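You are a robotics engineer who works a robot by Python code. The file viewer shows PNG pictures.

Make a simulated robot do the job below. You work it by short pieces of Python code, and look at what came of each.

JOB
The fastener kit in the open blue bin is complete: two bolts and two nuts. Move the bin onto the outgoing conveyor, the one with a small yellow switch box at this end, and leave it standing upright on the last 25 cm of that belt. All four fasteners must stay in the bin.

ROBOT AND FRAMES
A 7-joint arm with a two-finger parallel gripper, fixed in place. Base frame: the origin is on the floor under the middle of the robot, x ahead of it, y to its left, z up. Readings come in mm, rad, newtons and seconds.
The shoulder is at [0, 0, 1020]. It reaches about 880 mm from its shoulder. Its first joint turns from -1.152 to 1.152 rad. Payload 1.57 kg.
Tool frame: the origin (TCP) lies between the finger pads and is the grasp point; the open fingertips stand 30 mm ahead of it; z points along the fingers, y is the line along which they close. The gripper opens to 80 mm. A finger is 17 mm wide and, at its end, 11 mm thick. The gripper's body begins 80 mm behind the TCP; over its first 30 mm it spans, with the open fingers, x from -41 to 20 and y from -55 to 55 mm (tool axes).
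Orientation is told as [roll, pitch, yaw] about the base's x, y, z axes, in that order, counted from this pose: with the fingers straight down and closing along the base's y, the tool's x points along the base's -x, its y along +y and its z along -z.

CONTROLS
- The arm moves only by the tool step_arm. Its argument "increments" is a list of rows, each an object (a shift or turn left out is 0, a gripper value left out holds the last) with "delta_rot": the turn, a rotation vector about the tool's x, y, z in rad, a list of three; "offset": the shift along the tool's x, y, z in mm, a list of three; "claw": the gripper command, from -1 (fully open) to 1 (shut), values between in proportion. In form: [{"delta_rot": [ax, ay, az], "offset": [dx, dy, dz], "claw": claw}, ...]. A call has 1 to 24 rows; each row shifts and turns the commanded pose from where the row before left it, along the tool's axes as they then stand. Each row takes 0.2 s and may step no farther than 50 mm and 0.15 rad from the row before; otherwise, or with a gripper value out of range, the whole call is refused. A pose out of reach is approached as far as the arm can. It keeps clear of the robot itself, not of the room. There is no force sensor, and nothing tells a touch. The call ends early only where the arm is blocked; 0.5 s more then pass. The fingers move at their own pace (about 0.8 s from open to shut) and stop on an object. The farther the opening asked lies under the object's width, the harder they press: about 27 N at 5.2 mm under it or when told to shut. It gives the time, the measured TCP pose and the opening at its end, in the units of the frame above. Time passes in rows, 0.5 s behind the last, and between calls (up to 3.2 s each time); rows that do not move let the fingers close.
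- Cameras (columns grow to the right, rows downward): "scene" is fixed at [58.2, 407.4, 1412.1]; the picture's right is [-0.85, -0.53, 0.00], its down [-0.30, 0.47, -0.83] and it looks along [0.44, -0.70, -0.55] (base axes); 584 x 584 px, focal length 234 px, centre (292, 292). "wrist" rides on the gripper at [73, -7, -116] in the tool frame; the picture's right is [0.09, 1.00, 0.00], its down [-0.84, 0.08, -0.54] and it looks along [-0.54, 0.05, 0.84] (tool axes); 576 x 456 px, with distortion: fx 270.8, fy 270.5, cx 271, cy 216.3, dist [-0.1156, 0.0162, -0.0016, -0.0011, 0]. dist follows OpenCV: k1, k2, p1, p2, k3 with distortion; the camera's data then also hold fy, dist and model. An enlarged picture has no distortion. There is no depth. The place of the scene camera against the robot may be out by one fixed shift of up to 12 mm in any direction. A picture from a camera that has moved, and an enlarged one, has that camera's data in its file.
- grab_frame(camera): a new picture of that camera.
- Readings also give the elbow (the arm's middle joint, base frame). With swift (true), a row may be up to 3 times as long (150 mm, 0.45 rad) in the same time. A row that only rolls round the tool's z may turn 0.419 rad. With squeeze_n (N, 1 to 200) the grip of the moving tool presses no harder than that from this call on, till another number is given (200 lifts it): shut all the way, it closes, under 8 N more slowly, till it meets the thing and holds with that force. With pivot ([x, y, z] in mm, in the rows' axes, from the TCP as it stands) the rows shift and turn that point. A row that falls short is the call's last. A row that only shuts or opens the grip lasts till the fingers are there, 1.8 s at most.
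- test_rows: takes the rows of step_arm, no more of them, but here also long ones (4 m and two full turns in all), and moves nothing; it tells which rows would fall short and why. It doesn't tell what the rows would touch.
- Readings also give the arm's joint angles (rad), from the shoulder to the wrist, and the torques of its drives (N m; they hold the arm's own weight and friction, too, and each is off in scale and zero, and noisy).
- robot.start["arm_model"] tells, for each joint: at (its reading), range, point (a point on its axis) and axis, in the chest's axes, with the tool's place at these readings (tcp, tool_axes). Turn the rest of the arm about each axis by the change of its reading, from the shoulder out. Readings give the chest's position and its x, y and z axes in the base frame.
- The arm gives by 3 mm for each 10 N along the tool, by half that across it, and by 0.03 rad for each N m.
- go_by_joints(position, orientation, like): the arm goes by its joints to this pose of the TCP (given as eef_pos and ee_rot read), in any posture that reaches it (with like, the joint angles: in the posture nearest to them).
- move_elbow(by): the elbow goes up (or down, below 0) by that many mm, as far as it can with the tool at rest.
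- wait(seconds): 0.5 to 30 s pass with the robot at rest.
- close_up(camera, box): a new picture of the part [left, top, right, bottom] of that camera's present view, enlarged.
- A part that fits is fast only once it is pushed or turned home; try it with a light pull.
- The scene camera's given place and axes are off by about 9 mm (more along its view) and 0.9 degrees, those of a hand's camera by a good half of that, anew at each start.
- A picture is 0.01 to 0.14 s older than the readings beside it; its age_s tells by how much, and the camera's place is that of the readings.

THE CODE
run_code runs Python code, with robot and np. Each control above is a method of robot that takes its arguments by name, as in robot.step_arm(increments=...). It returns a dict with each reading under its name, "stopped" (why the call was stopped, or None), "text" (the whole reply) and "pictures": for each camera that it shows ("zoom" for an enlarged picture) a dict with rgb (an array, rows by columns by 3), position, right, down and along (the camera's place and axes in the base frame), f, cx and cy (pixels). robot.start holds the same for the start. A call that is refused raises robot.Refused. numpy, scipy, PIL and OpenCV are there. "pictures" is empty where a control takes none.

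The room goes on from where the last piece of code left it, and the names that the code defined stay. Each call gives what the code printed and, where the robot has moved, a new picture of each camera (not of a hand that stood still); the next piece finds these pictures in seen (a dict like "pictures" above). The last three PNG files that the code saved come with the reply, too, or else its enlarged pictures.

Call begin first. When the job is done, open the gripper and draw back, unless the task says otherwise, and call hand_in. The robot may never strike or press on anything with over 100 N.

Request:
begin()

```text
The code runs in /workdir/runs/start0.
time_s: 0.0
eef_pos: [388.0, -4.5, 1205.3]
ee_rot: [-0.001, 0.0, 0.0]
finger_gap: 80.0
joint angles: [0.012, 0.201, -0.007, 1.3, 0.0, 1.648, -0.012]
joint torques: [0.02, -6.93, -6.33, -4.21, -0.07, 0.05, 0.03]
elbow: [98.9, 0.3, 1379.1]
chest position: [-0.1, -0.5, 1019.7]
chest axes: [[1.0, 0.0002, 0.0], [-0.0002, 1.0, 0.0], [0.0, 0.0, 1.0]]
at 0 s; pictures: scene, wrist
```

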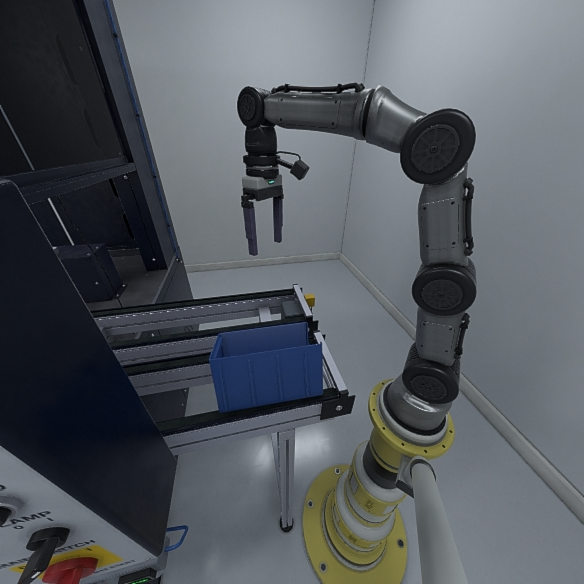

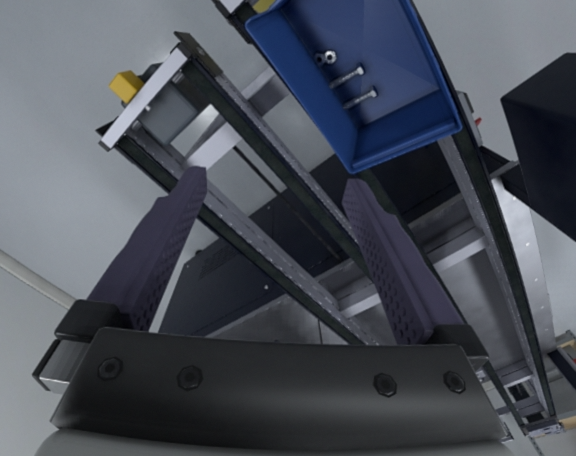

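```python
import json
s=robot.start
for k,v in s.items():
    if k!='pictures': print(k, v)
for c,p in s['pictures'].items():
    print(c,{k:v for k,v in p.items() if k!='rgb'})
r=robot.close_up(camera='scene', box=[170,260,380,470])
print({k:v for k,v in r['pictures']['zoom'].items() if k!='rgb'})
r2=robot.close_up(camera='wrist', box=[220,0,480,200])
r3=robot.close_up(camera='wrist', box=[70,10,290,200])
```

```text
stopped None
text time_s: 0.0
eef_pos: [388.0, -4.5, 1205.3]
ee_rot: [-0.001, 0.0, 0.0]
finger_gap: 80.0
joint angles: [0.012, 0.201, -0.007, 1.3, 0.0, 1.648, -0.012]
joint torques: [0.02, -6.93, -6.33, -4.21, -0.07, 0.05, 0.03]
elbow: [98.9, 0.3, 1379.1]
chest position: [-0.1, -0.5, 1019.7]
chest axes: [[1.0, 0.0002, 0.0], [-0.0002, 1.0, 0.0], [0.0, 0.0, 1.0]]
time_s 0.0
eef_pos [388.0, -4.5, 1205.3]
ee_rot [-0.001, 0.0, 0.0]
finger_gap 80.0
joint angles [0.012, 0.201, -0.007, 1.3, 0.0, 1.648, -0.012]
joint torques [0.02, -6.93, -6.33, -4.21, -0.07, 0.05, 0.03]
elbow [98.9, 0.3, 1379.1]
chest position [-0.1, -0.5, 1019.7]
chest axes [[1.0, 0.0002, 0.0], [-0.0002, 1.0, 0.0], [0.0, 0.0, 1.0]]
arm_model {'at': [0.01187, 0.20159, -0.00768, 1.30044, 0.0, 1.64742, -0.01222], 'range': [[-1.11701, 1.11701], [-1.46608, 2.05949], [-0.45379, 1.65806], [0.03491, 2.56563], [-2.86234, 2.86234], [-2.00713, 2.00713], [-3.00197, 3.00197]], 'point': [[0.0, 0.0, -118.0], [0.0, 0.0, 0.0], [37.0, -0.4, 181.1], [100.7, -1.2, 356.9], [191.2, -2.3, 392.6], [388.0, -4.6, 407.7], [388.0, -4.6, 341.7]], 'axis': [[0.0, 0.0, -1.0], [0.0119, 0.9999, 0.0], [0.0119, 0.9999, 0.0], [0.0119, 0.9999, 0.0], [0.997, -0.0119, 0.0765], [0.0119, 0.9999, 0.0], [0.0, 0.0, -1.0]], 'slides': [False, False, False, False, False, False, False], 'tcp': [388.0, -4.6, 186.7], 'tool_axes': [[-1.0, -0.0002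, 0.0], [-0.0002, 1.0, 0.0], [0.0, 0.0, -1.0]]}
scene {'position': array([  58.2,  407.4, 1412.1]), 'right': array([-0.8466, -0.5323,  0.    ]), 'down': array([-0.2953,  0.4697, -0.832 ]), 'along': array([ 0.4429, -0.7043, -0.5548]), 'f': 233.5, 'cx': 292.0, 'cy': 292.0, 'age_s': 0.126}
wrist {'position': array([ 314.9,  -11.7, 1322.6]), 'right': array([-9.250e-02,  9.957e-01, -4.000e-04]), 'down': array([0.8368, 0.078 , 0.542 ]), 'along': array([ 0.5397,  0.0497, -0.8404]), 'f': 270.8, 'cx': 271.0, 'cy': 216.3, 'fy': 270.5, 'dist': array([-0.1156,  0.0162, -0.0016, -0.0011,  0.    ]), 'model': 'radial', 'age_s': 0.12}
{'position': array([  58.2,  407.4, 1412.1]), 'right': array([-0.8466, -0.5323,  0.    ]), 'down': array([-0.2953,  0.4697, -0.832 ]), 'along': array([ 0.4429, -0.7043, -0.5548]), 'f': 649.3, 'cx': 339.3, 'cy': 89.0, 'age_s': 0.126}
at 0 s; pictures: 002_zoom.png, 003_zoom.png, 004_zoom.png
```

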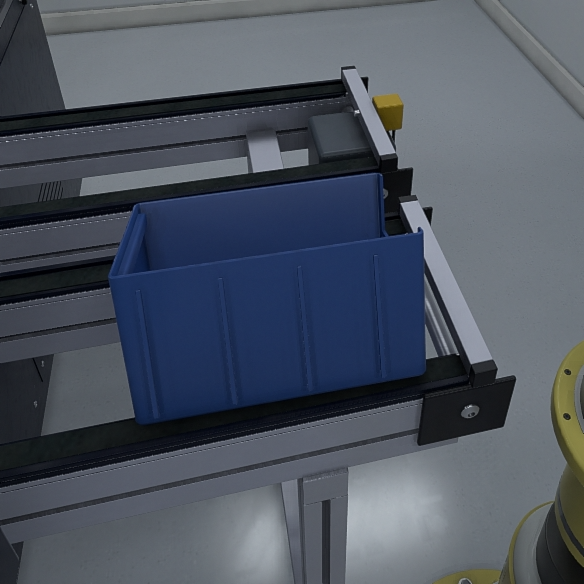

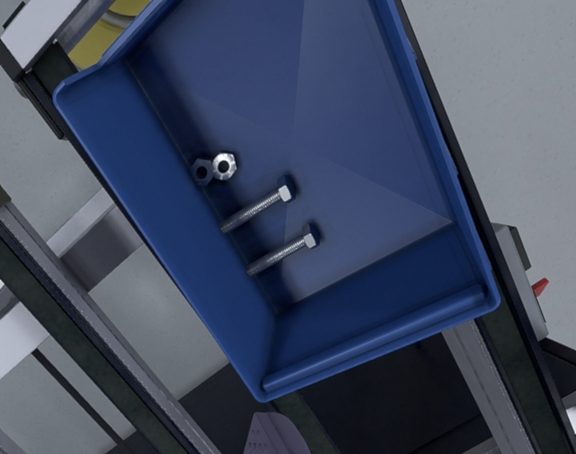

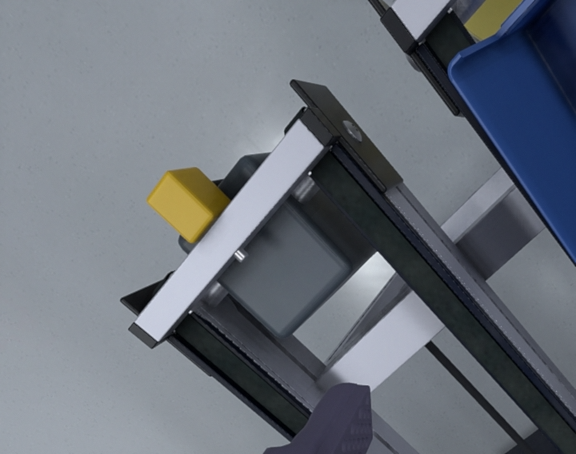

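```python
import cv2
from scipy.spatial.transform import Rotation as Rot
from PIL import Image, ImageDraw
R0=np.array([[-1,0,0],[0,1,0],[0,0,-1.]])
def Rof(rpy): return Rot.from_euler('xyz',rpy).as_matrix()@R0
def ray(p,u,v):
    if 'dist' in p and p.get('dist') is not None and np.any(p['dist']):
        K=np.array([[p['f'],0,p['cx']],[0,p['fy'],p['cy']],[0,0,1]])
        x,y=cv2.undistortPointsIter(np.array([[[u,v]]],float),K,np.array(p['dist']),None,None,(3,100,1e-9))[0,0]
    else:
        x=(u-p['cx'])/p['f']; y=(v-p['cy'])/p.get('fy',p['f'])
    d=p['right']*x+p['down']*y+p['along']
    return np.array(p['position'],float), d/np.linalg.norm(d)
def proj(p,P):
    P=np.atleast_2d(np.array(P,float))-p['position']
    M=np.array([p['right'],p['down'],p['along']]).T
    c=np.linalg.solve(M,P.T).T
    x=c[:,0]/c[:,2]; y=c[:,1]/c[:,2]
    if 'dist' in p and p.get('dist') is not None and np.any(p['dist']):
        k1,k2,p1,p2,k3=p['dist']; r2=x*x+y*y; g=1+k1*r2+k2*r2**2+k3*r2**3
        x,y=x*g+2*p1*x*y+p2*(r2+2*x*x), y*g+p1*(r2+2*y*y)+2*p2*x*y
    return np.c_[p['cx']+p['f']*x,p['cy']+p.get('fy',p['f'])*y]
def tri(obs):
    A=np.zeros((3,3));b=np.zeros(3);rs=[]
    for p,u,v in obs:
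        o,d=ray(p,u,v);M=np.eye(3)-np.outer(d,d);A+=M;b+=M@o;rs.append((o,M))
    X=np.linalg.solve(A,b)
    return X.round(1),[round(float(np.linalg.norm(M@(X-o))),1) for o,M in rs]
def onz(p,u,v,z):
    o,d=ray(p,u,v);return (o+d*(z-o[2])/d[2]).round(1)
S0=r['pictures']['zoom'];W1=r2['pictures']['zoom'];W2=r3['pictures']['zoom']
print('far-back corner',tri([(S0,136,204),(W1,262,400)]))
print('near-back corner',tri([(S0,109,277),(W1,499,305)]))
print('far-front corner',tri([(S0,381,174),(W1,56,90)]))
print('stopbar far',tri([(S0,348,68),(W2,135,330)]))
print('stopbar near',tri([(S0,388,158),(W2,316,113)]))
print('yellow',tri([(S0,388,100),(W2,178,198)]))
```

```text
far-back corner (array([463.1, 120.5, 969.9]), [6.6, 6.6])
near-back corner (array([ 372.4,  220.4, 1022.8]), [6.5, 6.5])
far-front corner (array([289.8, -40.8, 972.7]), [0.0, 0.0])
stopbar far (array([ 461.9, -262.3,  926.6]), [2.5, 2.5])
stopbar near (array([ 320.1, -122.1,  923.7]), [3.2, 3.2])
yellow (array([ 370.1, -208.3,  937. ]), [1.1, 1.1])
at 0 s; pictures: none, as the robot has not moved
```

```python
cur={'pos':np.array(s['eef_pos'],float),'R':Rof(s['ee_rot'])}
last=s
def rows_to(pos,R,step=40,rstep=0.12,claw=None,p0=None,Rs=None,n=None):
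    p0=cur['pos'] if p0 is None else p0; Rs=cur['R'] if Rs is None else Rs
    pos=np.array(pos,float)
    rv=Rot.from_matrix(Rs.T@R).as_rotvec()
    if n is None: n=max(1,int(np.ceil(np.linalg.norm(pos-p0)/step)),int(np.ceil(np.linalg.norm(rv)/rstep)))
    rows=[]
    for i in range(n):
        Ri=Rs@Rot.from_rotvec(rv*i/n).as_matrix()
        row={'offset':[float(x) for x in Ri.T@((pos-p0)/n)],'delta_rot':[float(x) for x in rv/n]}
        if claw is not None: row['claw']=claw
        rows.append(row)
    return rows
def show(r):
    print({k:r.get(k) for k in ['time_s','eef_pos','ee_rot','finger_gap','joint angles','joint torques','elbow','stopped']})
def go(pos,R=None,step=40,rstep=0.12,claw=None,**kw):
    global last
    R=cur['R'] if R is None else R
    rows=rows_to(pos,R,step,rstep,claw)
    for i in range(0,len(rows),24):
        r=robot.step_arm(increments=rows[i:i+24],**kw)
        if r['stopped']: break
    last=r
    show(r)
    err=np.array(r['eef_pos'])-np.array(pos)
    if r['stopped'] or np.linalg.norm(err)>8:
        print('!!',r['text']); cur['pos']=np.array(r['eef_pos'],float);cur['R']=Rof(r['ee_rot'])
    else:
        cur['pos']=np.array(pos,float);cur['R']=R
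    return r
def test(pos,R):
    rv=Rot.from_matrix(cur['R'].T@R).as_rotvec()
    t=robot.test_rows(increments=rows_to(pos,R,step=60,rstep=0.2)[:24]);print(t['text'])
test([400,-20,1240],Rof([0,0.45,0]))
print(Rof([0,0.45,0])@np.array([-0.54,0.05,0.84]))
```

```text
would fall short: row 2, 3 (row 2: joint 6 at its end (1 is at the shoulder); short by 6.0 mm and 0.07 rad; no clear posture reaches the last pose from here; it does with the tool turned by [0.332, -0.367, -0.157] rad about the base axes)
[ 0.12087039  0.05       -0.99125695]
at 0 s; pictures: scene, wrist
```

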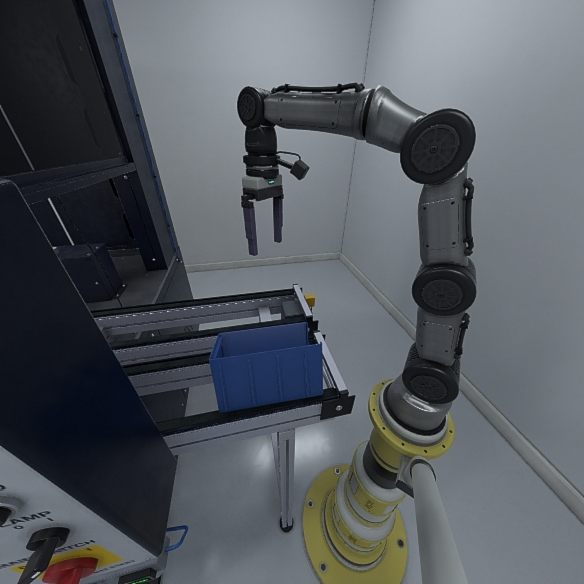

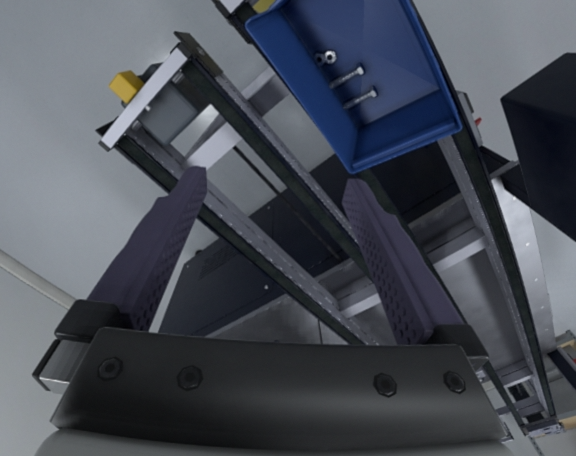

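```python
Wa=s['pictures']['wrist']; Sc=s['pictures']['scene']
test([290,30,1180],Rof([0,0.1,0]))
r=go([290,30,1180],Rof([0,0.1,0]))
Wb=robot.grab_frame(camera='wrist')['pictures']['wrist']
```

```text
every row is in reach
{'time_s': 1.1, 'eef_pos': [289.4, 30.1, 1180.8], 'ee_rot': [0.002, 0.1, 0.001], 'finger_gap': 80.0, 'joint angles': [-0.094, -0.052, 0.061, 1.618, 0.012, 1.613, 0.096], 'joint torques': [0.11, -4.32, -5.59, -4.17, 0.03, 0.11, 0.02], 'elbow': [20.5, 1.9, 1389.2], 'stopped': None}
at 1 s; pictures: scene, wrist
```

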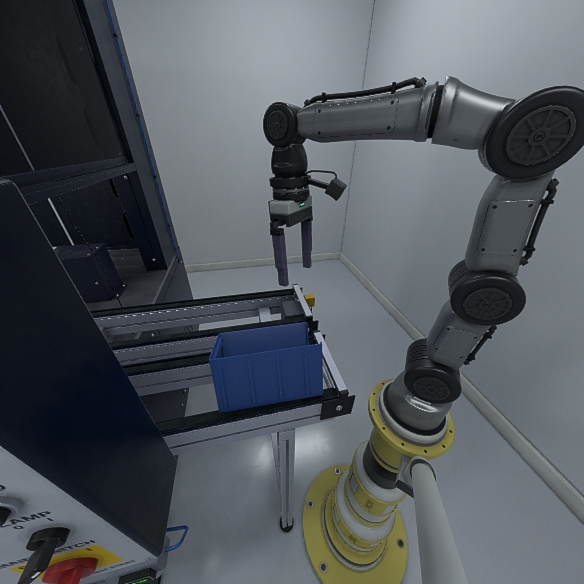

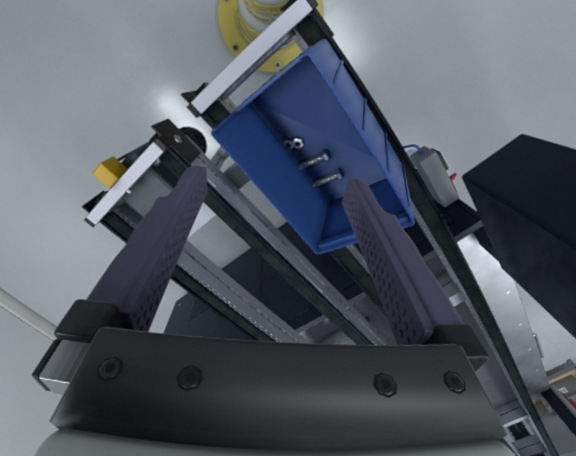

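```python
Wb1=robot.close_up(camera='wrist', box=[150,0,470,260])['pictures']['zoom']
test([310,60,1170],Rof([0,0.0,0.75]))
r=go([310,60,1170],Rof([0,0.0,0.75]))
Wc=robot.grab_frame(camera='wrist')['pictures']['wrist']
Wc1=robot.close_up(camera='wrist', box=[110,0,430,260])['pictures']['zoom']
```

```text
every row is in reach
{'time_s': 3.0, 'eef_pos': [308.6, 61.2, 1171.1], 'ee_rot': [0.003, -0.004, 0.748], 'finger_gap': 80.0, 'joint angles': [-0.19, -0.056, 0.086, 1.627, 0.005, 1.484, -0.559], 'joint torques': [-0.05, -4.36, -5.74, -4.46, -0.04, 0.03, 0.08], 'elbow': [25.4, 5.8, 1387.3], 'stopped': None}
at 3 s; pictures: scene, wrist, 011_zoom.png, 015_zoom.png
```

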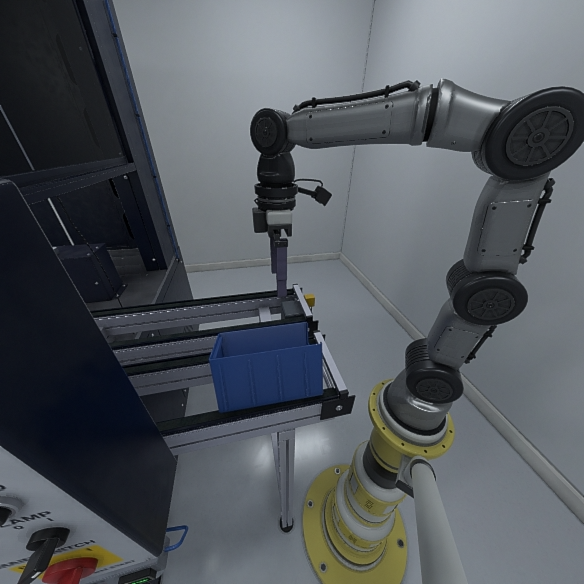

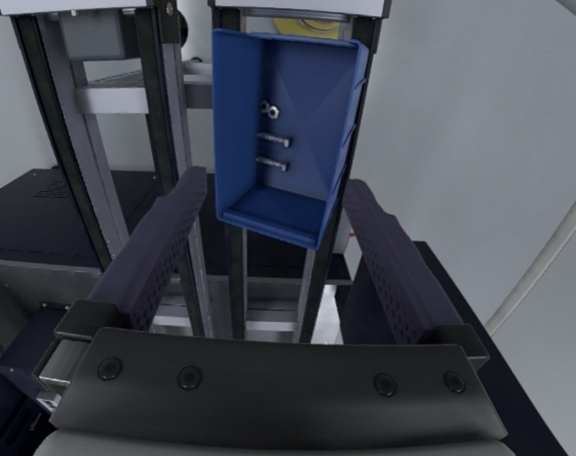

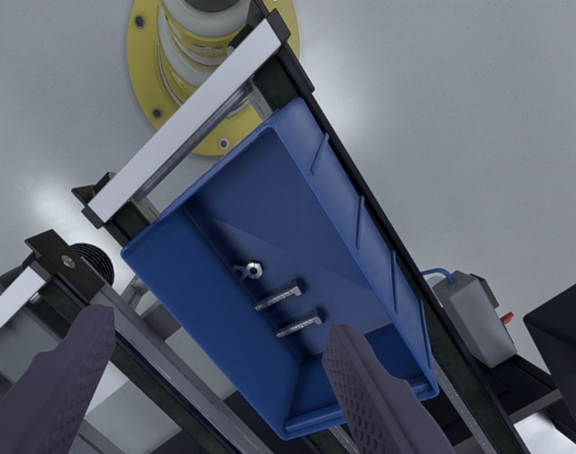

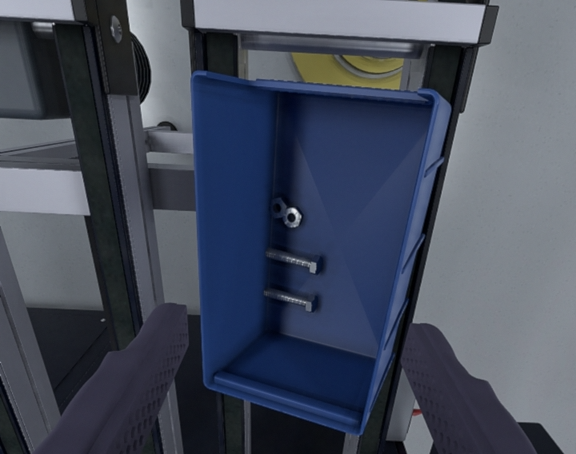

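```python
A=tri([(W1,262,400),(Wb1,284,439),(Wc1,206,388)]);print('rim back, far side',A)
B=tri([(W1,499,305),(Wb1,439,393),(Wc1,361,434)]);print('rim back, near side',B)
C=tri([(W1,56,90),(Wb1,122,253),(Wc1,193,73)]);print('rim front far side',C)
D=tri([(Wb1,275,123),(Wc1,440,92)]);print('rim front near side',D)
print('nut',tri([(W1,224,165),(Wb1,254,269),(Wc1,292,217)]))
print('nut2',tri([(W1,203,171),(Wb1,240,272),(Wc1,279,208)]))
print('bolt1 head',tri([(W1,287,191),(Wb1,299,289),(Wc1,316,265)]))
print('bolt2 head',tri([(W1,312,238),(Wb1,319,318),(Wc1,312,303)]))
print('floor corner back far',tri([(W1,280,308),(Wb1,300,362),(Wc1,272,331)]))
print('floor corner front far',tri([(W1,126,60),(Wb1,183,205),(Wc1,280,93)]))
print('stopbar far',tri([(W2,135,330),(Wb,87,221)]))
for n,P in [('A',A),('B',B),('C',C),('D',D)]: print(n,proj(S0,P[0]))
```

```text
rim back, far side (array([457.7, 116. , 968.4]), [1.2, 1.5, 2.7])
rim back, near side (array([ 367.6,  216.5, 1018.9]), [1.6, 1.9, 3.3])
rim front far side (array([290.3, -41.2, 980.4]), [1.0, 3.5, 4.5])
rim front near side (array([ 200.3,   54.2, 1030.3]), [4.0, 4.0])
nut (array([315.4,  75.6, 867.5]), [1.6, 2.7, 4.3])
nut2 (array([320.6,  62. , 861.7]), [1.4, 2.8, 4.1])
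bolt1 head (array([326.7, 121.7, 885.1]), [1.7, 3.3, 5.0])
bolt2 head (array([355.5, 149.4, 884.1]), [2.3, 2.9, 5.3])
floor corner back far (array([410. , 143. , 878.5]), [1.2, 1.8, 2.9])
floor corner front far (array([260.1,  -3.3, 860.1]), [0.9, 4.0, 4.9])
stopbar far (array([ 466.9, -273.6,  908.2]), [1.6, 1.6])
A [[150.13861037 207.12551608]]
B [[126.75178716 282.75146916]]
C [[381.05615364 167.84079067]]
D [[423.30897804 225.1754967 ]]
at 3 s; pictures: none, as the robot has not moved
```

```python
Sz1=robot.close_up(camera='scene', box=[270,300,370,420])['pictures']['zoom']
Sz2=robot.close_up(camera='scene', box=[160,315,270,425])['pictures']['zoom']
Wc2=robot.close_up(camera='wrist', box=[180,0,400,130])['pictures']['zoom']
```

```text
at 3 s; pictures: 017_zoom.png, 018_zoom.png, 019_zoom.png
```

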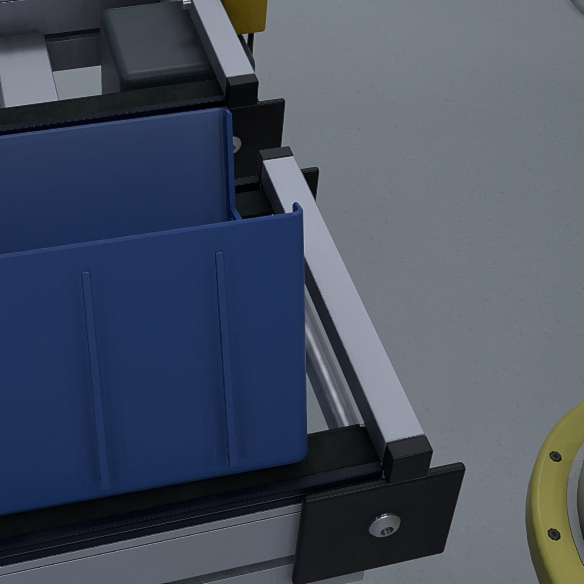

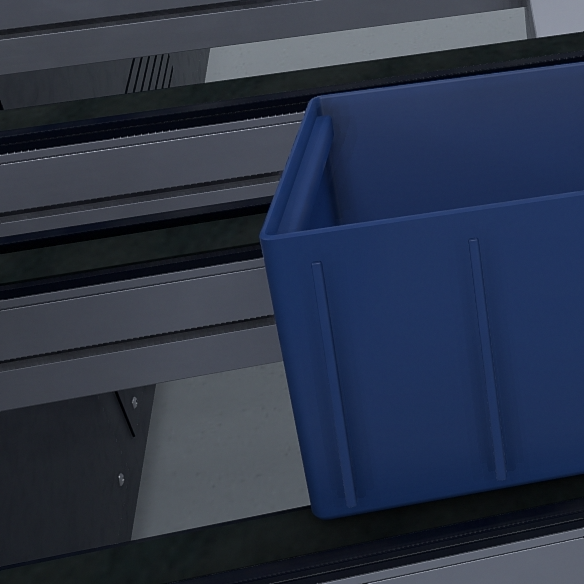

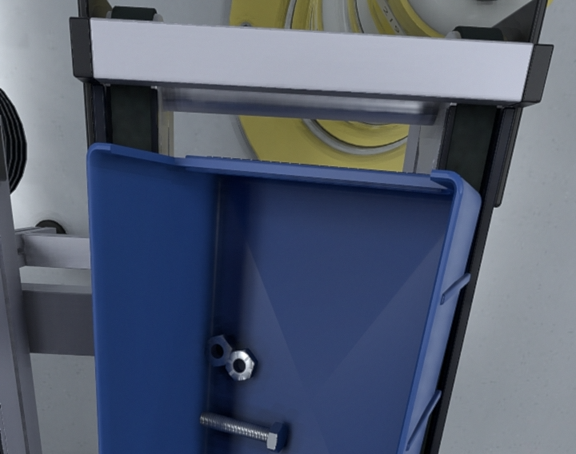

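```python
views={}
def snap(name):
    rr=robot.grab_frame(camera='wrist'); views[name]=rr['pictures']['wrist']; return views[name]
def zoom(box,cam='wrist'):
    return robot.close_up(camera=cam, box=box)['pictures']['zoom']
test([400,-170,1150],Rof([0,0.0,0.75]))
r=go([400,-170,1150],Rof([0,0.0,0.75]))
robot.wait(seconds=0.5)
Wd=snap('d')
Wd1=zoom([150,0,400,200])
Wd2=zoom([340,0,576,280])
```

```text
every row is in reach
{'time_s': 5.0, 'eef_pos': [399.4, -169.8, 1153.3], 'ee_rot': [0.003, -0.002, 0.747], 'finger_gap': 80.0, 'joint angles': [0.405, 0.288, 0.063, 1.274, 0.005, 1.518, -1.152], 'joint torques': [-0.34, -8.81, -6.9, -4.06, -0.18, -0.05, 0.08], 'elbow': [132.0, -53.2, 1362.8], 'stopped': None}
at 6 s; pictures: scene, wrist, 024_zoom.png, 025_zoom.png
```

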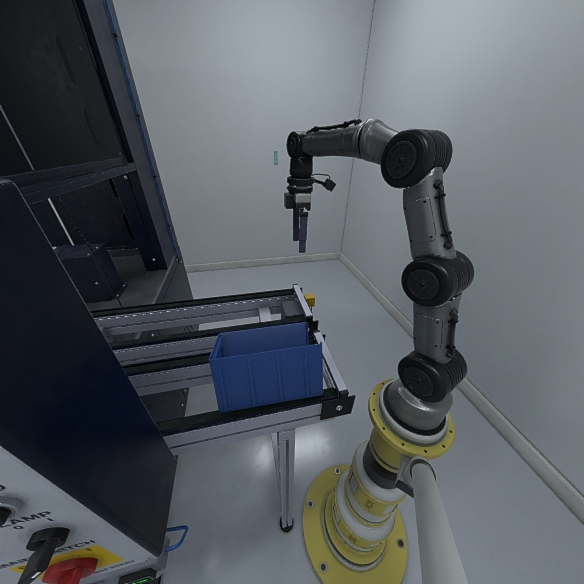

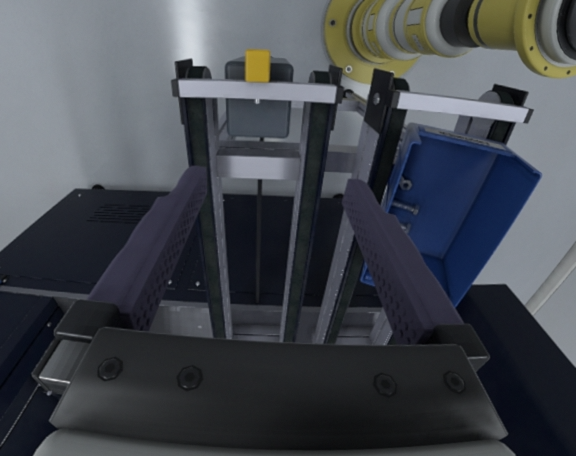

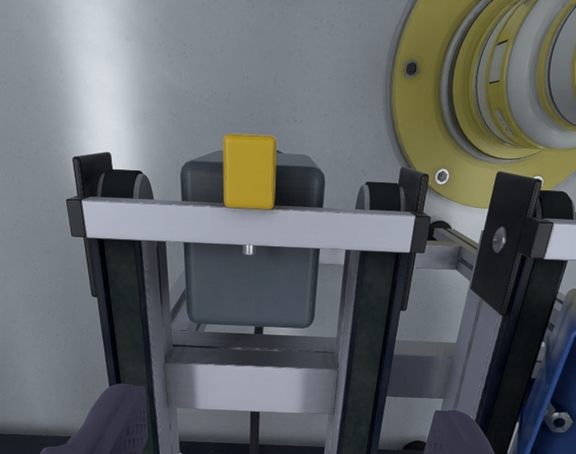

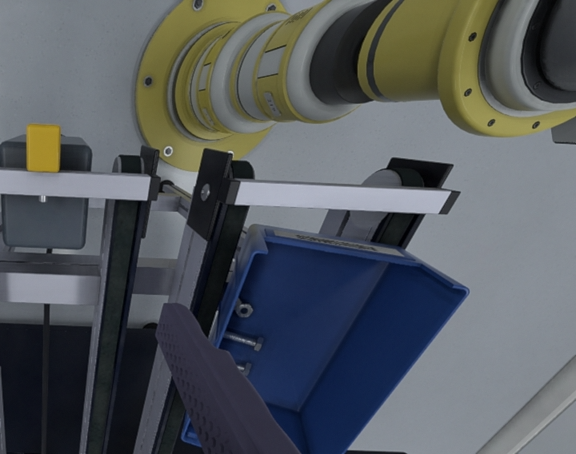

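```python
Wd3=zoom([165,45,265,135])
Wd4=zoom([255,45,355,135])
Wd5=zoom([365,65,545,195])
```

```text
at 6 s; pictures: 027_zoom.png, 028_zoom.png, 029_zoom.png
```

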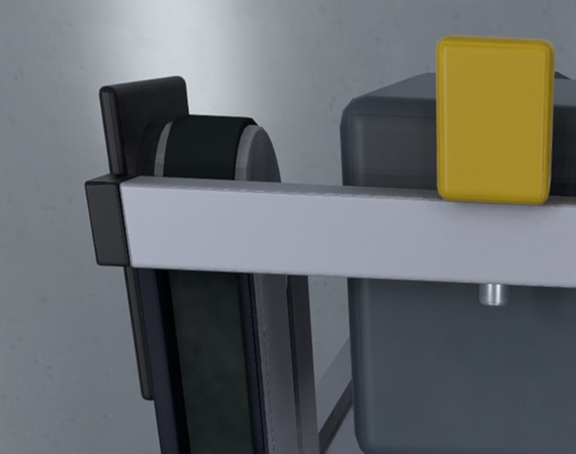

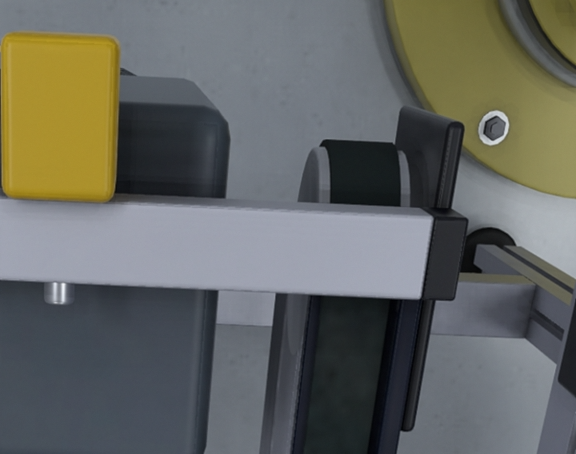

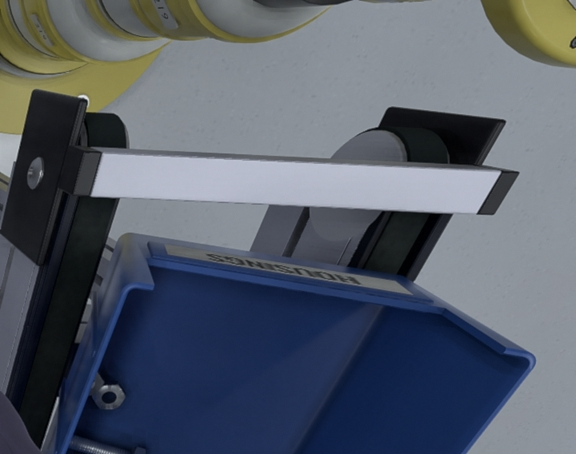

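```python
test([440,-255,1060],Rof([0,0.0,1.0]))
r=go([440,-255,1060],Rof([0,0.0,1.0]))
robot.wait(seconds=0.5)
We=snap('e')
def zat(W,P,w=110):
    u,v=proj(W,P)[0]; h=w*456/576
    l=int(np.clip(u-w/2,0,576-w)); t=int(np.clip(v-h/2,0,456-h))
    return zoom([l,t,l+w,int(t+h)])
Pof=np.array([455,-262,915]);Pon=np.array([328,-128,915]);Pif=np.array([275,-70,915]);Pin=np.array([145,65,915])
We1=zat(We,Pof);We2=zat(We,Pon);We3=zat(We,(Pif+Pin)/2,190)
```

```text
every row is in reach
{'time_s': 6.8, 'eef_pos': [440.5, -254.4, 1060.1], 'ee_rot': [0.0, 0.0, 0.999], 'finger_gap': 80.0, 'joint angles': [0.525, 0.497, 0.12, 1.171, 0.002, 1.353, -1.524], 'joint torques': [-0.26, -10.85, -7.88, -4.04, -0.19, -0.03, 0.07], 'elbow': [188.4, -108.9, 1316.0], 'stopped': None}
at 7 s; pictures: scene, wrist, 034_zoom.png, 035_zoom.png, 036_zoom.png
```

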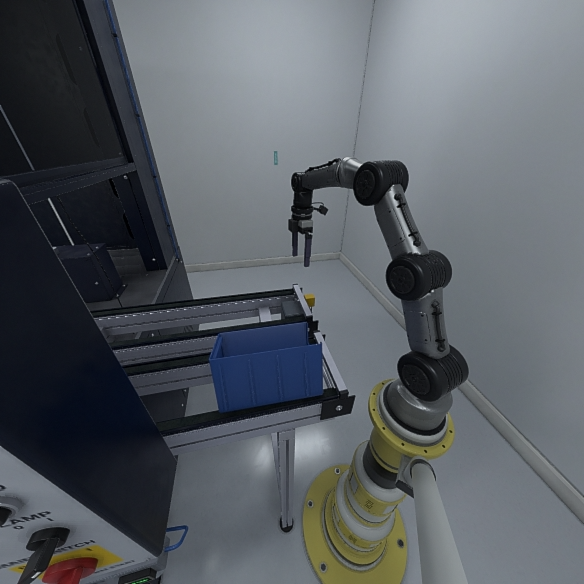

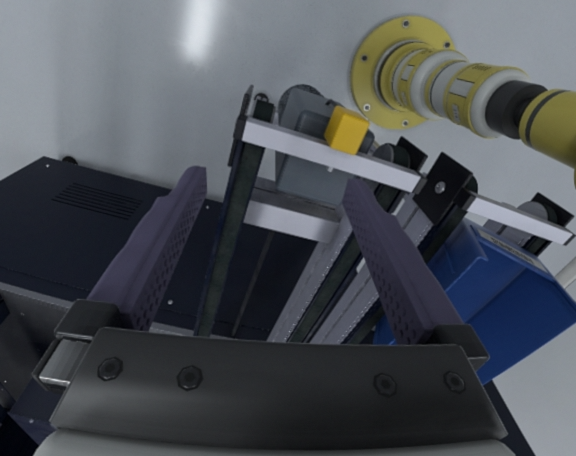

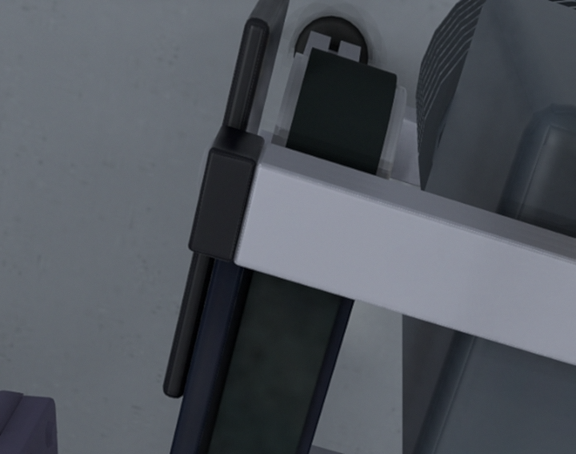

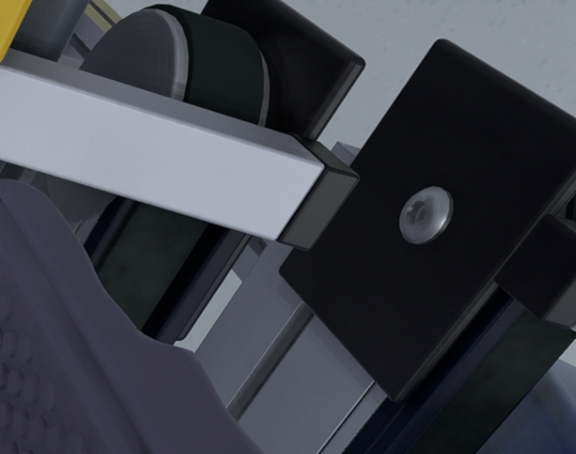

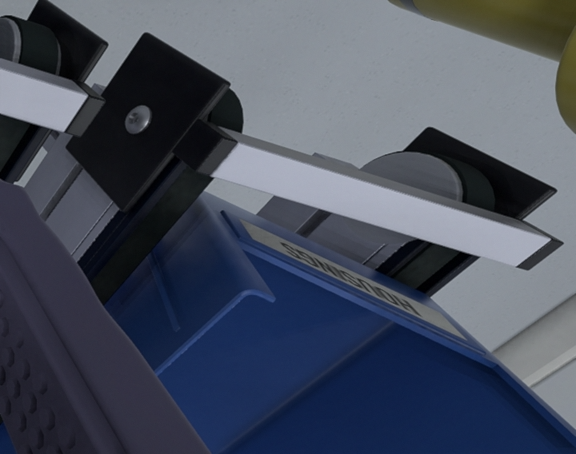

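```python
We4=zoom([330,0,480,140])
test([330,-110,1090],Rof([0,0.0,0.35]))
r=go([330,-110,1090],Rof([0,0.0,0.35]))
robot.wait(seconds=0.5)
Wf=snap('f')
Wf1=zat(Wf,Pof);Wf2=zat(Wf,(Pon+Pif)/2,130);Wf3=zat(Wf,(Pif+Pin)/2,190)
```

```text
every row is in reach
{'time_s': 8.8, 'eef_pos': [331.7, -109.4, 1089.6], 'ee_rot': [-0.002, -0.006, 0.351], 'finger_gap': 80.0, 'joint angles': [0.321, -0.012, 0.223, 1.693, 0.002, 1.232, -0.674], 'joint torques': [0.5, -5.24, -6.47, -4.38, 0.0, 0.13, -0.01], 'elbow': [59.6, -19.0, 1378.3], 'stopped': None}
at 9 s; pictures: scene, wrist, 043_zoom.png, 044_zoom.png, 045_zoom.png
```

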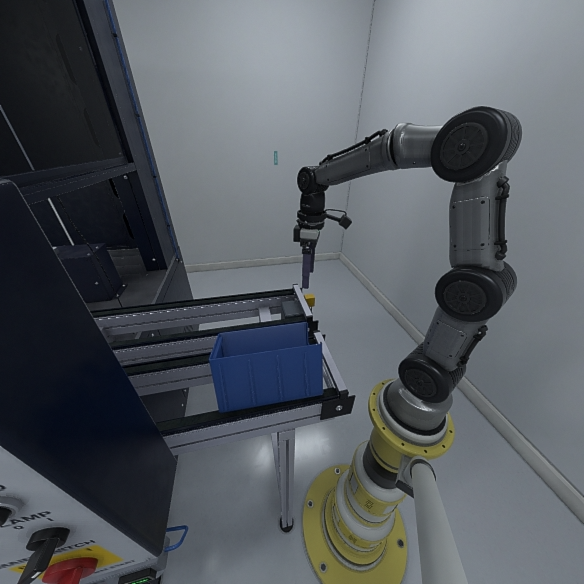

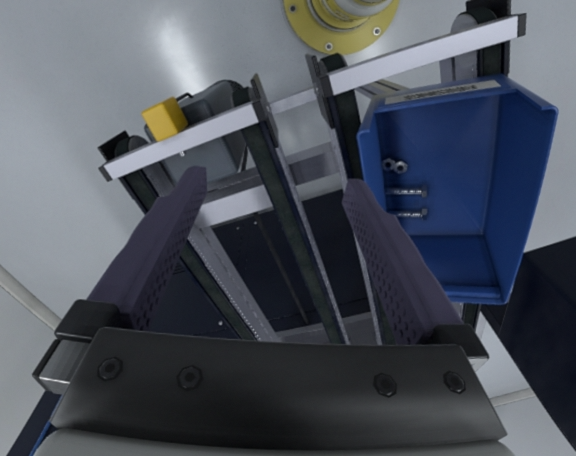

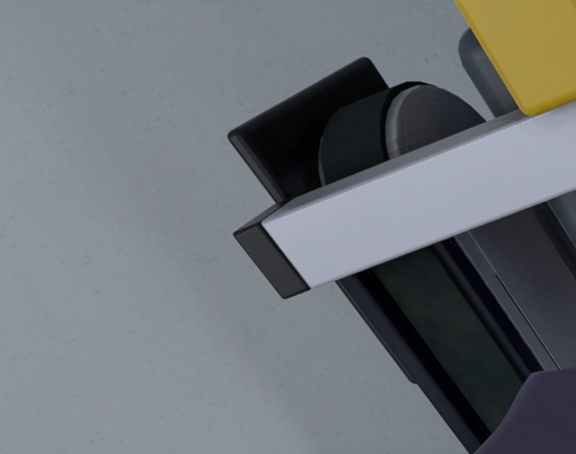

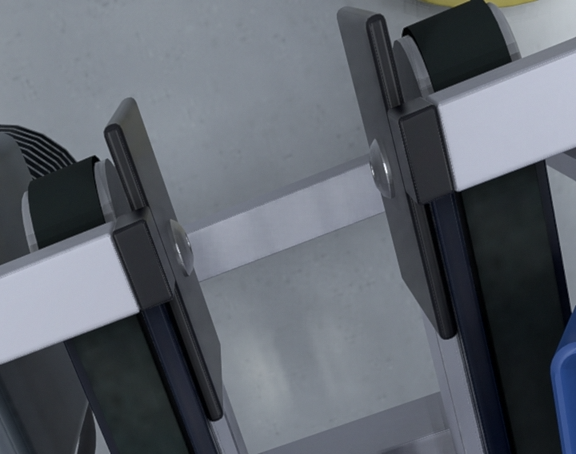

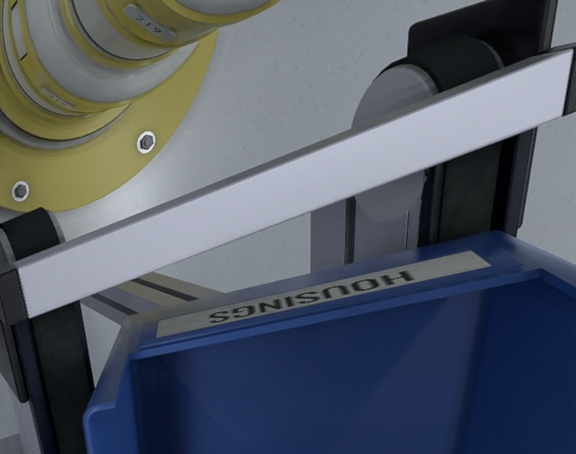

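```python
Wf4=zoom([340,60,576,320])
Wf5=zoom([270,0,410,100])
test([265,20,1110],Rof([0,0.0,0.75]))
r=go([265,20,1110],Rof([0,0.0,0.75]))
robot.wait(seconds=0.5)
Wg=snap('g')
Wg1=zat(Wg,(Pif+Pin)/2,220)
```

```text
every row is in reach
{'time_s': 10.6, 'eef_pos': [263.9, 22.0, 1110.4], 'ee_rot': [0.0, -0.004, 0.748], 'finger_gap': 80.0, 'joint angles': [-0.082, -0.25, 0.22, 1.885, 0.0, 1.285, -0.667], 'joint torques': [0.37, -2.67, -5.36, -4.24, 0.01, 0.14, -0.01], 'elbow': [-19.9, -2.0, 1383.6], 'stopped': None}
at 11 s; pictures: scene, wrist, 047_zoom.png, 048_zoom.png, 053_zoom.png
```

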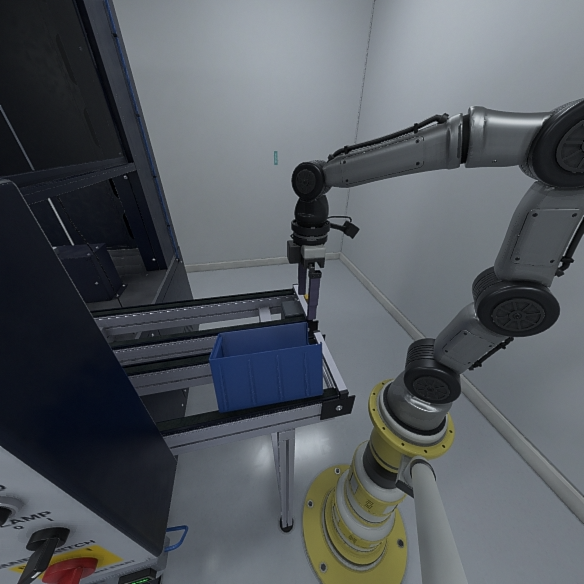

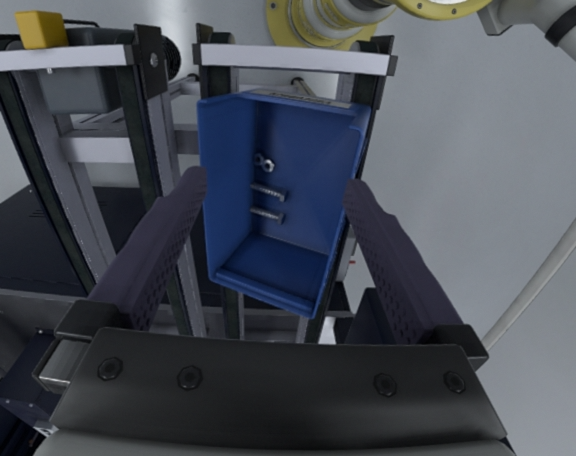

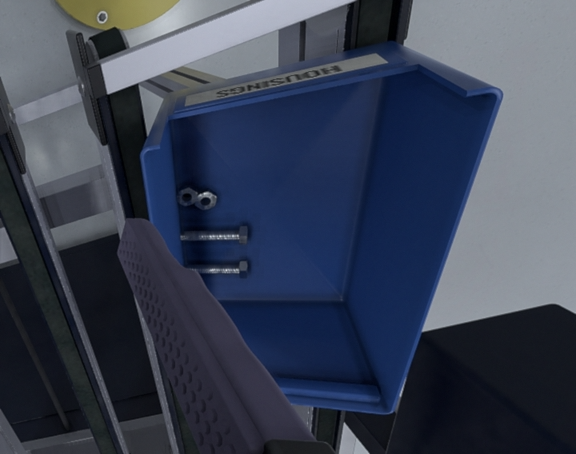

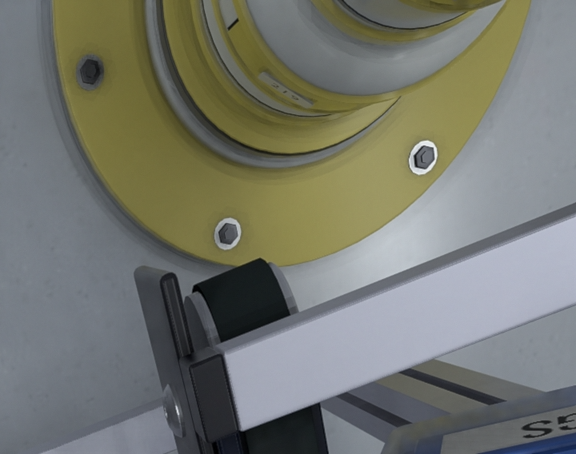

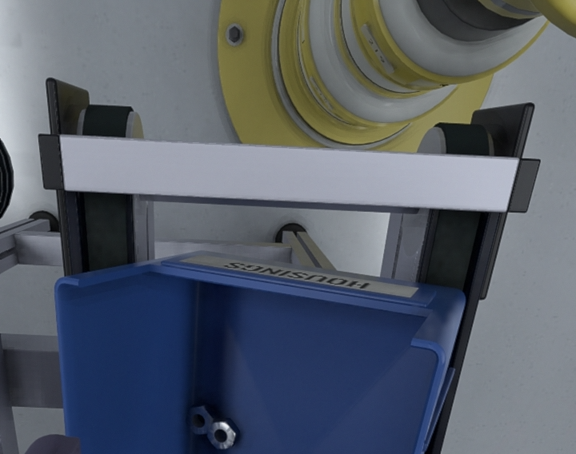

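```python
from scipy.optimize import least_squares
OBS=[
('d',Wd3,{'of_o':(120,184),'of_i':(130,266)}),
('d',Wd4,{'on_o':(432,210),'on_i':(422,299),'b2':(494,127)}),
('d',Wd5,{'if_o':(102,153),'if_i':(91,196),'in_o':(502,171),'in_i':(477,213)}),
('d',Wd1,{'b1':(411,68),'b2':(442,176)}),
('e',We1,{'of_o':(256,164),'of_i':(236,263)}),
('e',We2,{'on_o':(324,167),'on_i':(277,240)}),
('e',We3,{'if_o':(238,142),'if_i':(212,176),'in_o':(551,239),'in_i':(517,267)}),
('f',Wf1,{'of_o':(261,223),'of_i':(311,288)}),
('f',Wf2,{'on_o':(111,233),'on_i':(140,312),'if_o':(437,105),'if_i':(455,191)}),
('f',Wf3,{'in_o':(574,52),'in_i':(562,113),'b2':(20,190),'b3':(146,142)}),
('f',Wf5,{'b1':(90,71),'b2':(228,234),'b3':(423,157)}),
('g',Wg1,{'if_o':(60,136),'if_i':(64,190),'in_o':(519,159),'in_i':(507,211),'b1':(234,34)}),
('c',Wc2,{'if_o':(91,20),'if_i':(94,78),'in_o':(533,44),'in_i':(521,101)}),
('b',Wb1,{'if_o':(87,204),'if_i':(104,222),'in_o':(265,19),'in_i':(282,44),'b1':(139,21),'b2':(157,114),'b3':(224,144)}),
('a',W2,{'of_o':(134,320),'of_i':(158,342),'on_o':(300,119),'on_i':(325,147)}),
]
names=sorted({n for _,_,o in OBS for n in o})
X0={}
for n in names:
    X0[n],e=tri([(p,*o[n]) for _,p,o in OBS if n in o]);print(n,X0[n],e)
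print({k:v for k,v in Wd3.items() if k!='rgb'});print({k:v for k,v in Wd.items() if k!='rgb'})
```

```text
b1 [ 128.1 -125.   432.8] [65.5, 33.8, 28.9, 105.6]
b2 [205.1 -47.7 523.2] [28.9, 29.0, 18.1, 18.9, 51.5]
b3 [164.2  25.3 639.9] [17.1, 17.1, 34.1]
if_i [274.4 -69.2 919.6] [1.9, 4.0, 0.4, 1.4, 2.8, 5.4]
if_o [261.1 -83.  918.7] [1.6, 3.8, 0.8, 1.1, 2.6, 5.0]
in_i [137.6  64.4 921.6] [2.2, 4.1, 1.5, 1.4, 2.7, 6.6]
in_o [125.   50.3 922.2] [2.4, 4.3, 1.6, 1.4, 2.5, 6.1]
of_i [ 471.  -260.7  910.3] [1.4, 2.7, 1.5, 2.9]
of_o [ 457.2 -275.   909.7] [1.3, 2.1, 2.1, 2.0]
on_i [ 331.5 -124.5  914.8] [1.4, 3.6, 1.4, 3.9]
on_o [ 317.8 -139.1  914.1] [2.6, 3.0, 1.1, 4.3]
{'position': array([ 349.5, -225.2, 1268.7]), 'right': array([-0.7432,  0.6691,  0.0031]), 'down': array([0.5619, 0.6217, 0.5457]), 'along': array([ 0.3632,  0.4074, -0.838 ]), 'f': 1222.2, 'cx': 556.5, 'cy': 825.0, 'age_s': 0.129}
{'position': array([ 349.5, -225.2, 1268.7]), 'right': array([-0.7432,  0.6691,  0.0031]), 'down': array([0.5619, 0.6217, 0.5457]), 'along': array([ 0.3632,  0.4074, -0.838 ]), 'f': 270.8, 'cx': 271.0, 'cy': 216.3, 'fy': 270.5, 'dist': array([-0.1156,  0.0162, -0.0016, -0.0011,  0.    ]), 'model': 'radial', 'age_s': 0.129}
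at 11 s; pictures: none, as the robot has not moved
```

```python
for v,p,o in OBS:
    for n in o:
        if n[0]=='b': print(v,n,onz(p,*o[n],25))
```

```text
d b2 [154.2  51.9  25. ]
d b1 [ 102.9 -131.3   25. ]
d b2 [154.3  51.5  25. ]
f b2 [157.5  53.6  25. ]
f b3 [ 25.3 191.1  25. ]
f b1 [ 107.1 -128.3   25. ]
f b2 [158.8  55.3  25. ]
f b3 [ 25.4 190.9  25. ]
g b1 [ 108.7 -135.2   25. ]
b b1 [ -75.3 -168.    25. ]
b b2 [ 109.3 -119.6   25. ]
b b3 [161.   61.8  25. ]
at 11 s; pictures: none, as the robot has not moved
```

```python
o=OBS[13][2]; o['b1'],o['b2']=o['b2'],o['b3']; del o['b3']
names=sorted({n for _,_,o in OBS for n in o})
for n in names: X0[n],e=tri([(p,*o[n]) for _,p,o in OBS if n in o])
vs=sorted({v for v,_,_ in OBS})
def corr(p,c,dv=None):
    M=np.array([p['right'],p['down'],p['along']]).T
    U,_,Vt=np.linalg.svd(M);M=U@Vt
    q=dict(p);q['position']=np.array(p['position'])+M@c[3:6]
    M2=M@Rot.from_rotvec(c[:3]).as_matrix()
    if dv is not None:
        q['position']=q['position']+dv[3:];M2=Rot.from_rotvec(dv[:3]).as_matrix()@M2
    q['right'],q['down'],q['along']=M2.T
    return q
def fitBA(OBS,names,vs,X0,sp=0.5,sr=0.0015):
    def res(x,det=False):
        c=x[:6];dv=x[6:6+6*len(vs)].reshape(-1,6);X=x[6+6*len(vs):].reshape(-1,3);out=[]
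        for v,p,o in OBS:
            q=corr(p,c,dv[vs.index(v)])
            for n,uv in o.items():
                e=(proj(q,X[names.index(n)])[0]-uv); out+=list(e/1.5)
                if det: print(v,n,e.round(1),end='; ')
        out+=list(c[:3]/0.01)+list(c[3:]/4)
        out+=list((dv[:,:3]/sr).ravel())+list((dv[:,3:]/sp).ravel())
        return np.array(out)
    x0=np.r_[np.zeros(6+6*len(vs)),np.array([X0[n] for n in names]).ravel()]
    sol=least_squares(res,x0,x_scale='jac',loss='soft_l1')
    res(sol.x,True);print()
    cov=np.linalg.inv(sol.jac.T@sol.jac);sd=np.sqrt(np.diag(cov))
    print('cal',sol.x[:6].round(4),'sd',sd[:6].round(4),'cost',sol.cost)
    dv=dict(zip(vs,sol.x[6:6+6*len(vs)].reshape(-1,6)))
    for v in vs: print(v,dv[v].round(4))
    X=dict(zip(names,sol.x[6+6*len(vs):].reshape(-1,3)))
    for i,n in enumerate(names): print(n,X[n].round(1),sd[6+6*len(vs)+3*i:][:3].round(1))
    return sol.x[:6],dv,X
cal,DV,XF=fitBA(OBS,names,vs,X0)
```

```text
code2:19: RuntimeWarning: invalid value encountered in divide
  x=c[:,0]/c[:,2]; y=c[:,1]/c[:,2]
Traceback (most recent call last):
  File "code15", line 36, in <module>
    cal,DV,XF=fitBA(OBS,names,vs,X0)
              ~~~~~^^^^^^^^^^^^^^^^^
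  File "code15", line 27, in fitBA
    sol=least_squares(res,x0,x_scale='jac',loss='soft_l1')
ValueError: Residuals are not finite in the initial point.
at 11 s; pictures: none, as the robot has not moved
```

```python
for _,_,o in OBS: o.pop('b3',None)
names=sorted({n for _,_,o in OBS for n in o})
cal,DV,XF=fitBA(OBS,names,vs,X0)
```

```text
d of_o [-1.2  0.1]; d of_i [ 1.1 -0.6]; d on_o [0.8 5.9]; d on_i [-0.8 -0.9]; d b2 [-0.3  0.1]; d if_o [ 0.3 -1.3]; d if_i [-0.4 -0.8]; d in_o [-0.1  0.2]; d in_i [ 0.5 -0.2]; d b1 [-0.1  0.2]; d b2 [0.  0.2]; e of_o [ 0.8 -0.2]; e of_i [-0.7  0.3]; e on_o [ 0.1 -1.7]; e on_i [-0.4  1.8]; e if_o [ 0.3 -0.2]; e if_i [-0.6  0. ]; e in_o [0.8 0.8]; e in_i [-0.3 -0.4]; f of_o [ 0.2 -0. ]; f of_i [-0.2  0.2]; f on_o [-0.5  0.3]; f on_i [ 0.7 -0.7]; f if_o [-0.1  0.2]; f if_i [1.  0.4]; f in_o [-1.3 -1. ]; f in_i [0.  3.5]; f b2 [0.6 0.7]; f b1 [-0.  -0.2]; f b2 [ 0.1 -1.2]; g if_o [-0.4  0.5]; g if_i [-0.3 -0.1]; g in_o [-0.1  0.3]; g in_i [-0.  -0.1]; g b1 [ 0.9 -0.1]; c if_o [0.4 0.1]; c if_i [ 0.2 -0.7]; c in_o [0.1 0.7]; c in_i [ 0.6 -0.5]; b if_o [0.5 0.5]; b if_i [-0.4  0.6]; b in_o [ 0.2 -1.1]; b in_i [-0.7 -1.3]; b b1 [-0.8  1.9]; b b2 [-0.3  1.5]; a of_o [0.5 2. ]; a of_i [-0.1 -0.6]; a on_o [-0.5 -0.7]; a on_i [-0.6 -0.4]; 
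cal [-0.0043 -0.0154  0.0058 -1.1344  2.1526  2.2932] sd [3.8000e-03 3.4000e-03 3.0000e-03 1.5394e+00 2.8548e+00 4.0475e+00] cost 17.4540931755326
a [-6.000e-04  5.000e-04  1.000e-04 -1.224e-01 -1.421e-01  5.000e-02]
b [-0.0007 -0.0005  0.0004 -0.0938 -0.104   0.0757]
c [ 4.000e-04  1.200e-03 -3.000e-04 -3.227e-01  1.166e-01  2.440e-02]
d [-6.000e-04  3.000e-04  1.000e-04 -2.178e-01 -2.168e-01 -1.440e-02]
e [ 0.0001  0.     -0.0001  0.0692 -0.0378  0.0298]
f [ 5.000e-04 -3.000e-04 -3.000e-04  5.940e-01  4.777e-01 -2.010e-01]
g [ 3.000e-04 -3.000e-04 -1.000e-04  2.603e-01  1.620e-02  2.230e-02]
b1 [ 123.6 -133.4   44.2] [ 4.9  3.8 20.3]
b2 [175.8  46.2  41.3] [ 5.1  4.6 21.5]
if_i [281.2 -70.4 920.1] [1.2 1.3 4.8]
if_o [267.7 -83.8 919. ] [1.3 1.3 4.8]
in_i [146.5  64.8 920.1] [1.5 1.6 5. ]
in_o [133.6  51.1 920.6] [1.6 1.6 5. ]
of_i [ 472.2 -262.2  919.5] [1.3 1.3 5. ]
of_o [ 459.1 -275.9  918.8] [1.3 1.3 5. ]
on_i [ 337.9 -127.   919.6] [1.2 1.3 4.8]
on_o [ 324.3 -140.8  918.7] [1.2 1.3 4.8]
at 11 s; pictures: none, as the robot has not moved
```

```python
Oc=(XF['of_i']+XF['on_i'])/2; Oc[2]=0
dl=(XF['in_i']+XF['if_i']+XF['in_o']+XF['if_o']-XF['of_i']-XF['on_i']-XF['of_o']-XF['on_o']);dl[2]=0;L=dl/np.linalg.norm(dl)
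U=np.array([L[1],-L[0],0]);Z=np.array([0,0,1.]);CM=np.array([U,L,Z]).T
print(Oc,np.degrees(np.arctan2(U[1],U[0])))
def c2b(q): return Oc+np.array(q,float)@CM.T
def b2c(P): return (np.array(P,float)-Oc)@CM
for n in names: print(n,b2c(XF[n]).round(1))
def cc(p,v=None): return corr(p,cal,DV.get(v))
def rect(q,u0,u1,l0,l1,z,sc=6):
    ll,uu=np.meshgrid(np.arange(l0,l1,1/sc),np.arange(u0,u1,1/sc))
    P=c2b(np.c_[uu.ravel(),ll.ravel(),np.full(uu.size,z)])
    m=proj(q,P).astype(np.float32)
    return cv2.remap(q['rgb'],m[:,0].reshape(uu.shape),m[:,1].reshape(uu.shape),cv2.INTER_CUBIC)
def gam(im,g=0.55): return (255*(im/255.)**g).astype(np.uint8)
def ruler(l0,l1,sc):
    im=Image.new('RGB',(int((l1-l0)*sc),24),'white');d=ImageDraw.Draw(im)
    for l in range(int(np.ceil(l0)),int(l1)):
        x=(l-l0)*sc
        d.line([x,0,x,10 if l%5==0 else 4],fill='black')
        if l%10==0:d.text((x-8,12),str(l),fill='black')
    return np.array(im)
ims=[ruler(-110,-50,10)]
for v,p in [('d',Wd3),('e',We1),('f',Wf1),('a',W2)]:
    q=cc(p,v);print(v,b2c(q['position']).round(1));ims.append(gam(rect(q,15,28,-110,-50,900,10)))
a=np.vstack(ims)
ims=[ruler(50,110,10)]
for v,p in [('d',Wd4),('e',We2),('f',Wf2),('a',W2)]:
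    ims.append(gam(rect(cc(p,v),15,28,50,110,900,10)))
Image.fromarray(np.hstack([a,np.vstack(ims)])).save('belts.png')
```

```text
[ 405.05763587 -194.58380272    0.        ] 44.88845705372098
b1 [-156.2  242.    44.2]
b2 [  7.5 332.4  41.3]
if_i [-1.000e-01  1.754e+02  9.201e+02]
if_o [-19.1 175.4 919. ]
in_i [-1.000e-01  3.663e+02  9.201e+02]
in_o [-18.9 365.6 920.6]
of_i [-2.000e-01 -9.530e+01  9.195e+02]
of_o [-19.1 -95.8 918.8]
on_i [2.000e-01 9.530e+01 9.196e+02]
on_o [-19.2  95.  918.7]
d [ -58.2   16.6 1267.9]
e [ -85.6  -89.2 1175.8]
f [ -61.   133.5 1205.8]
a [  66.6  190.4 1321.9]
at 11 s; pictures: belts.png
```

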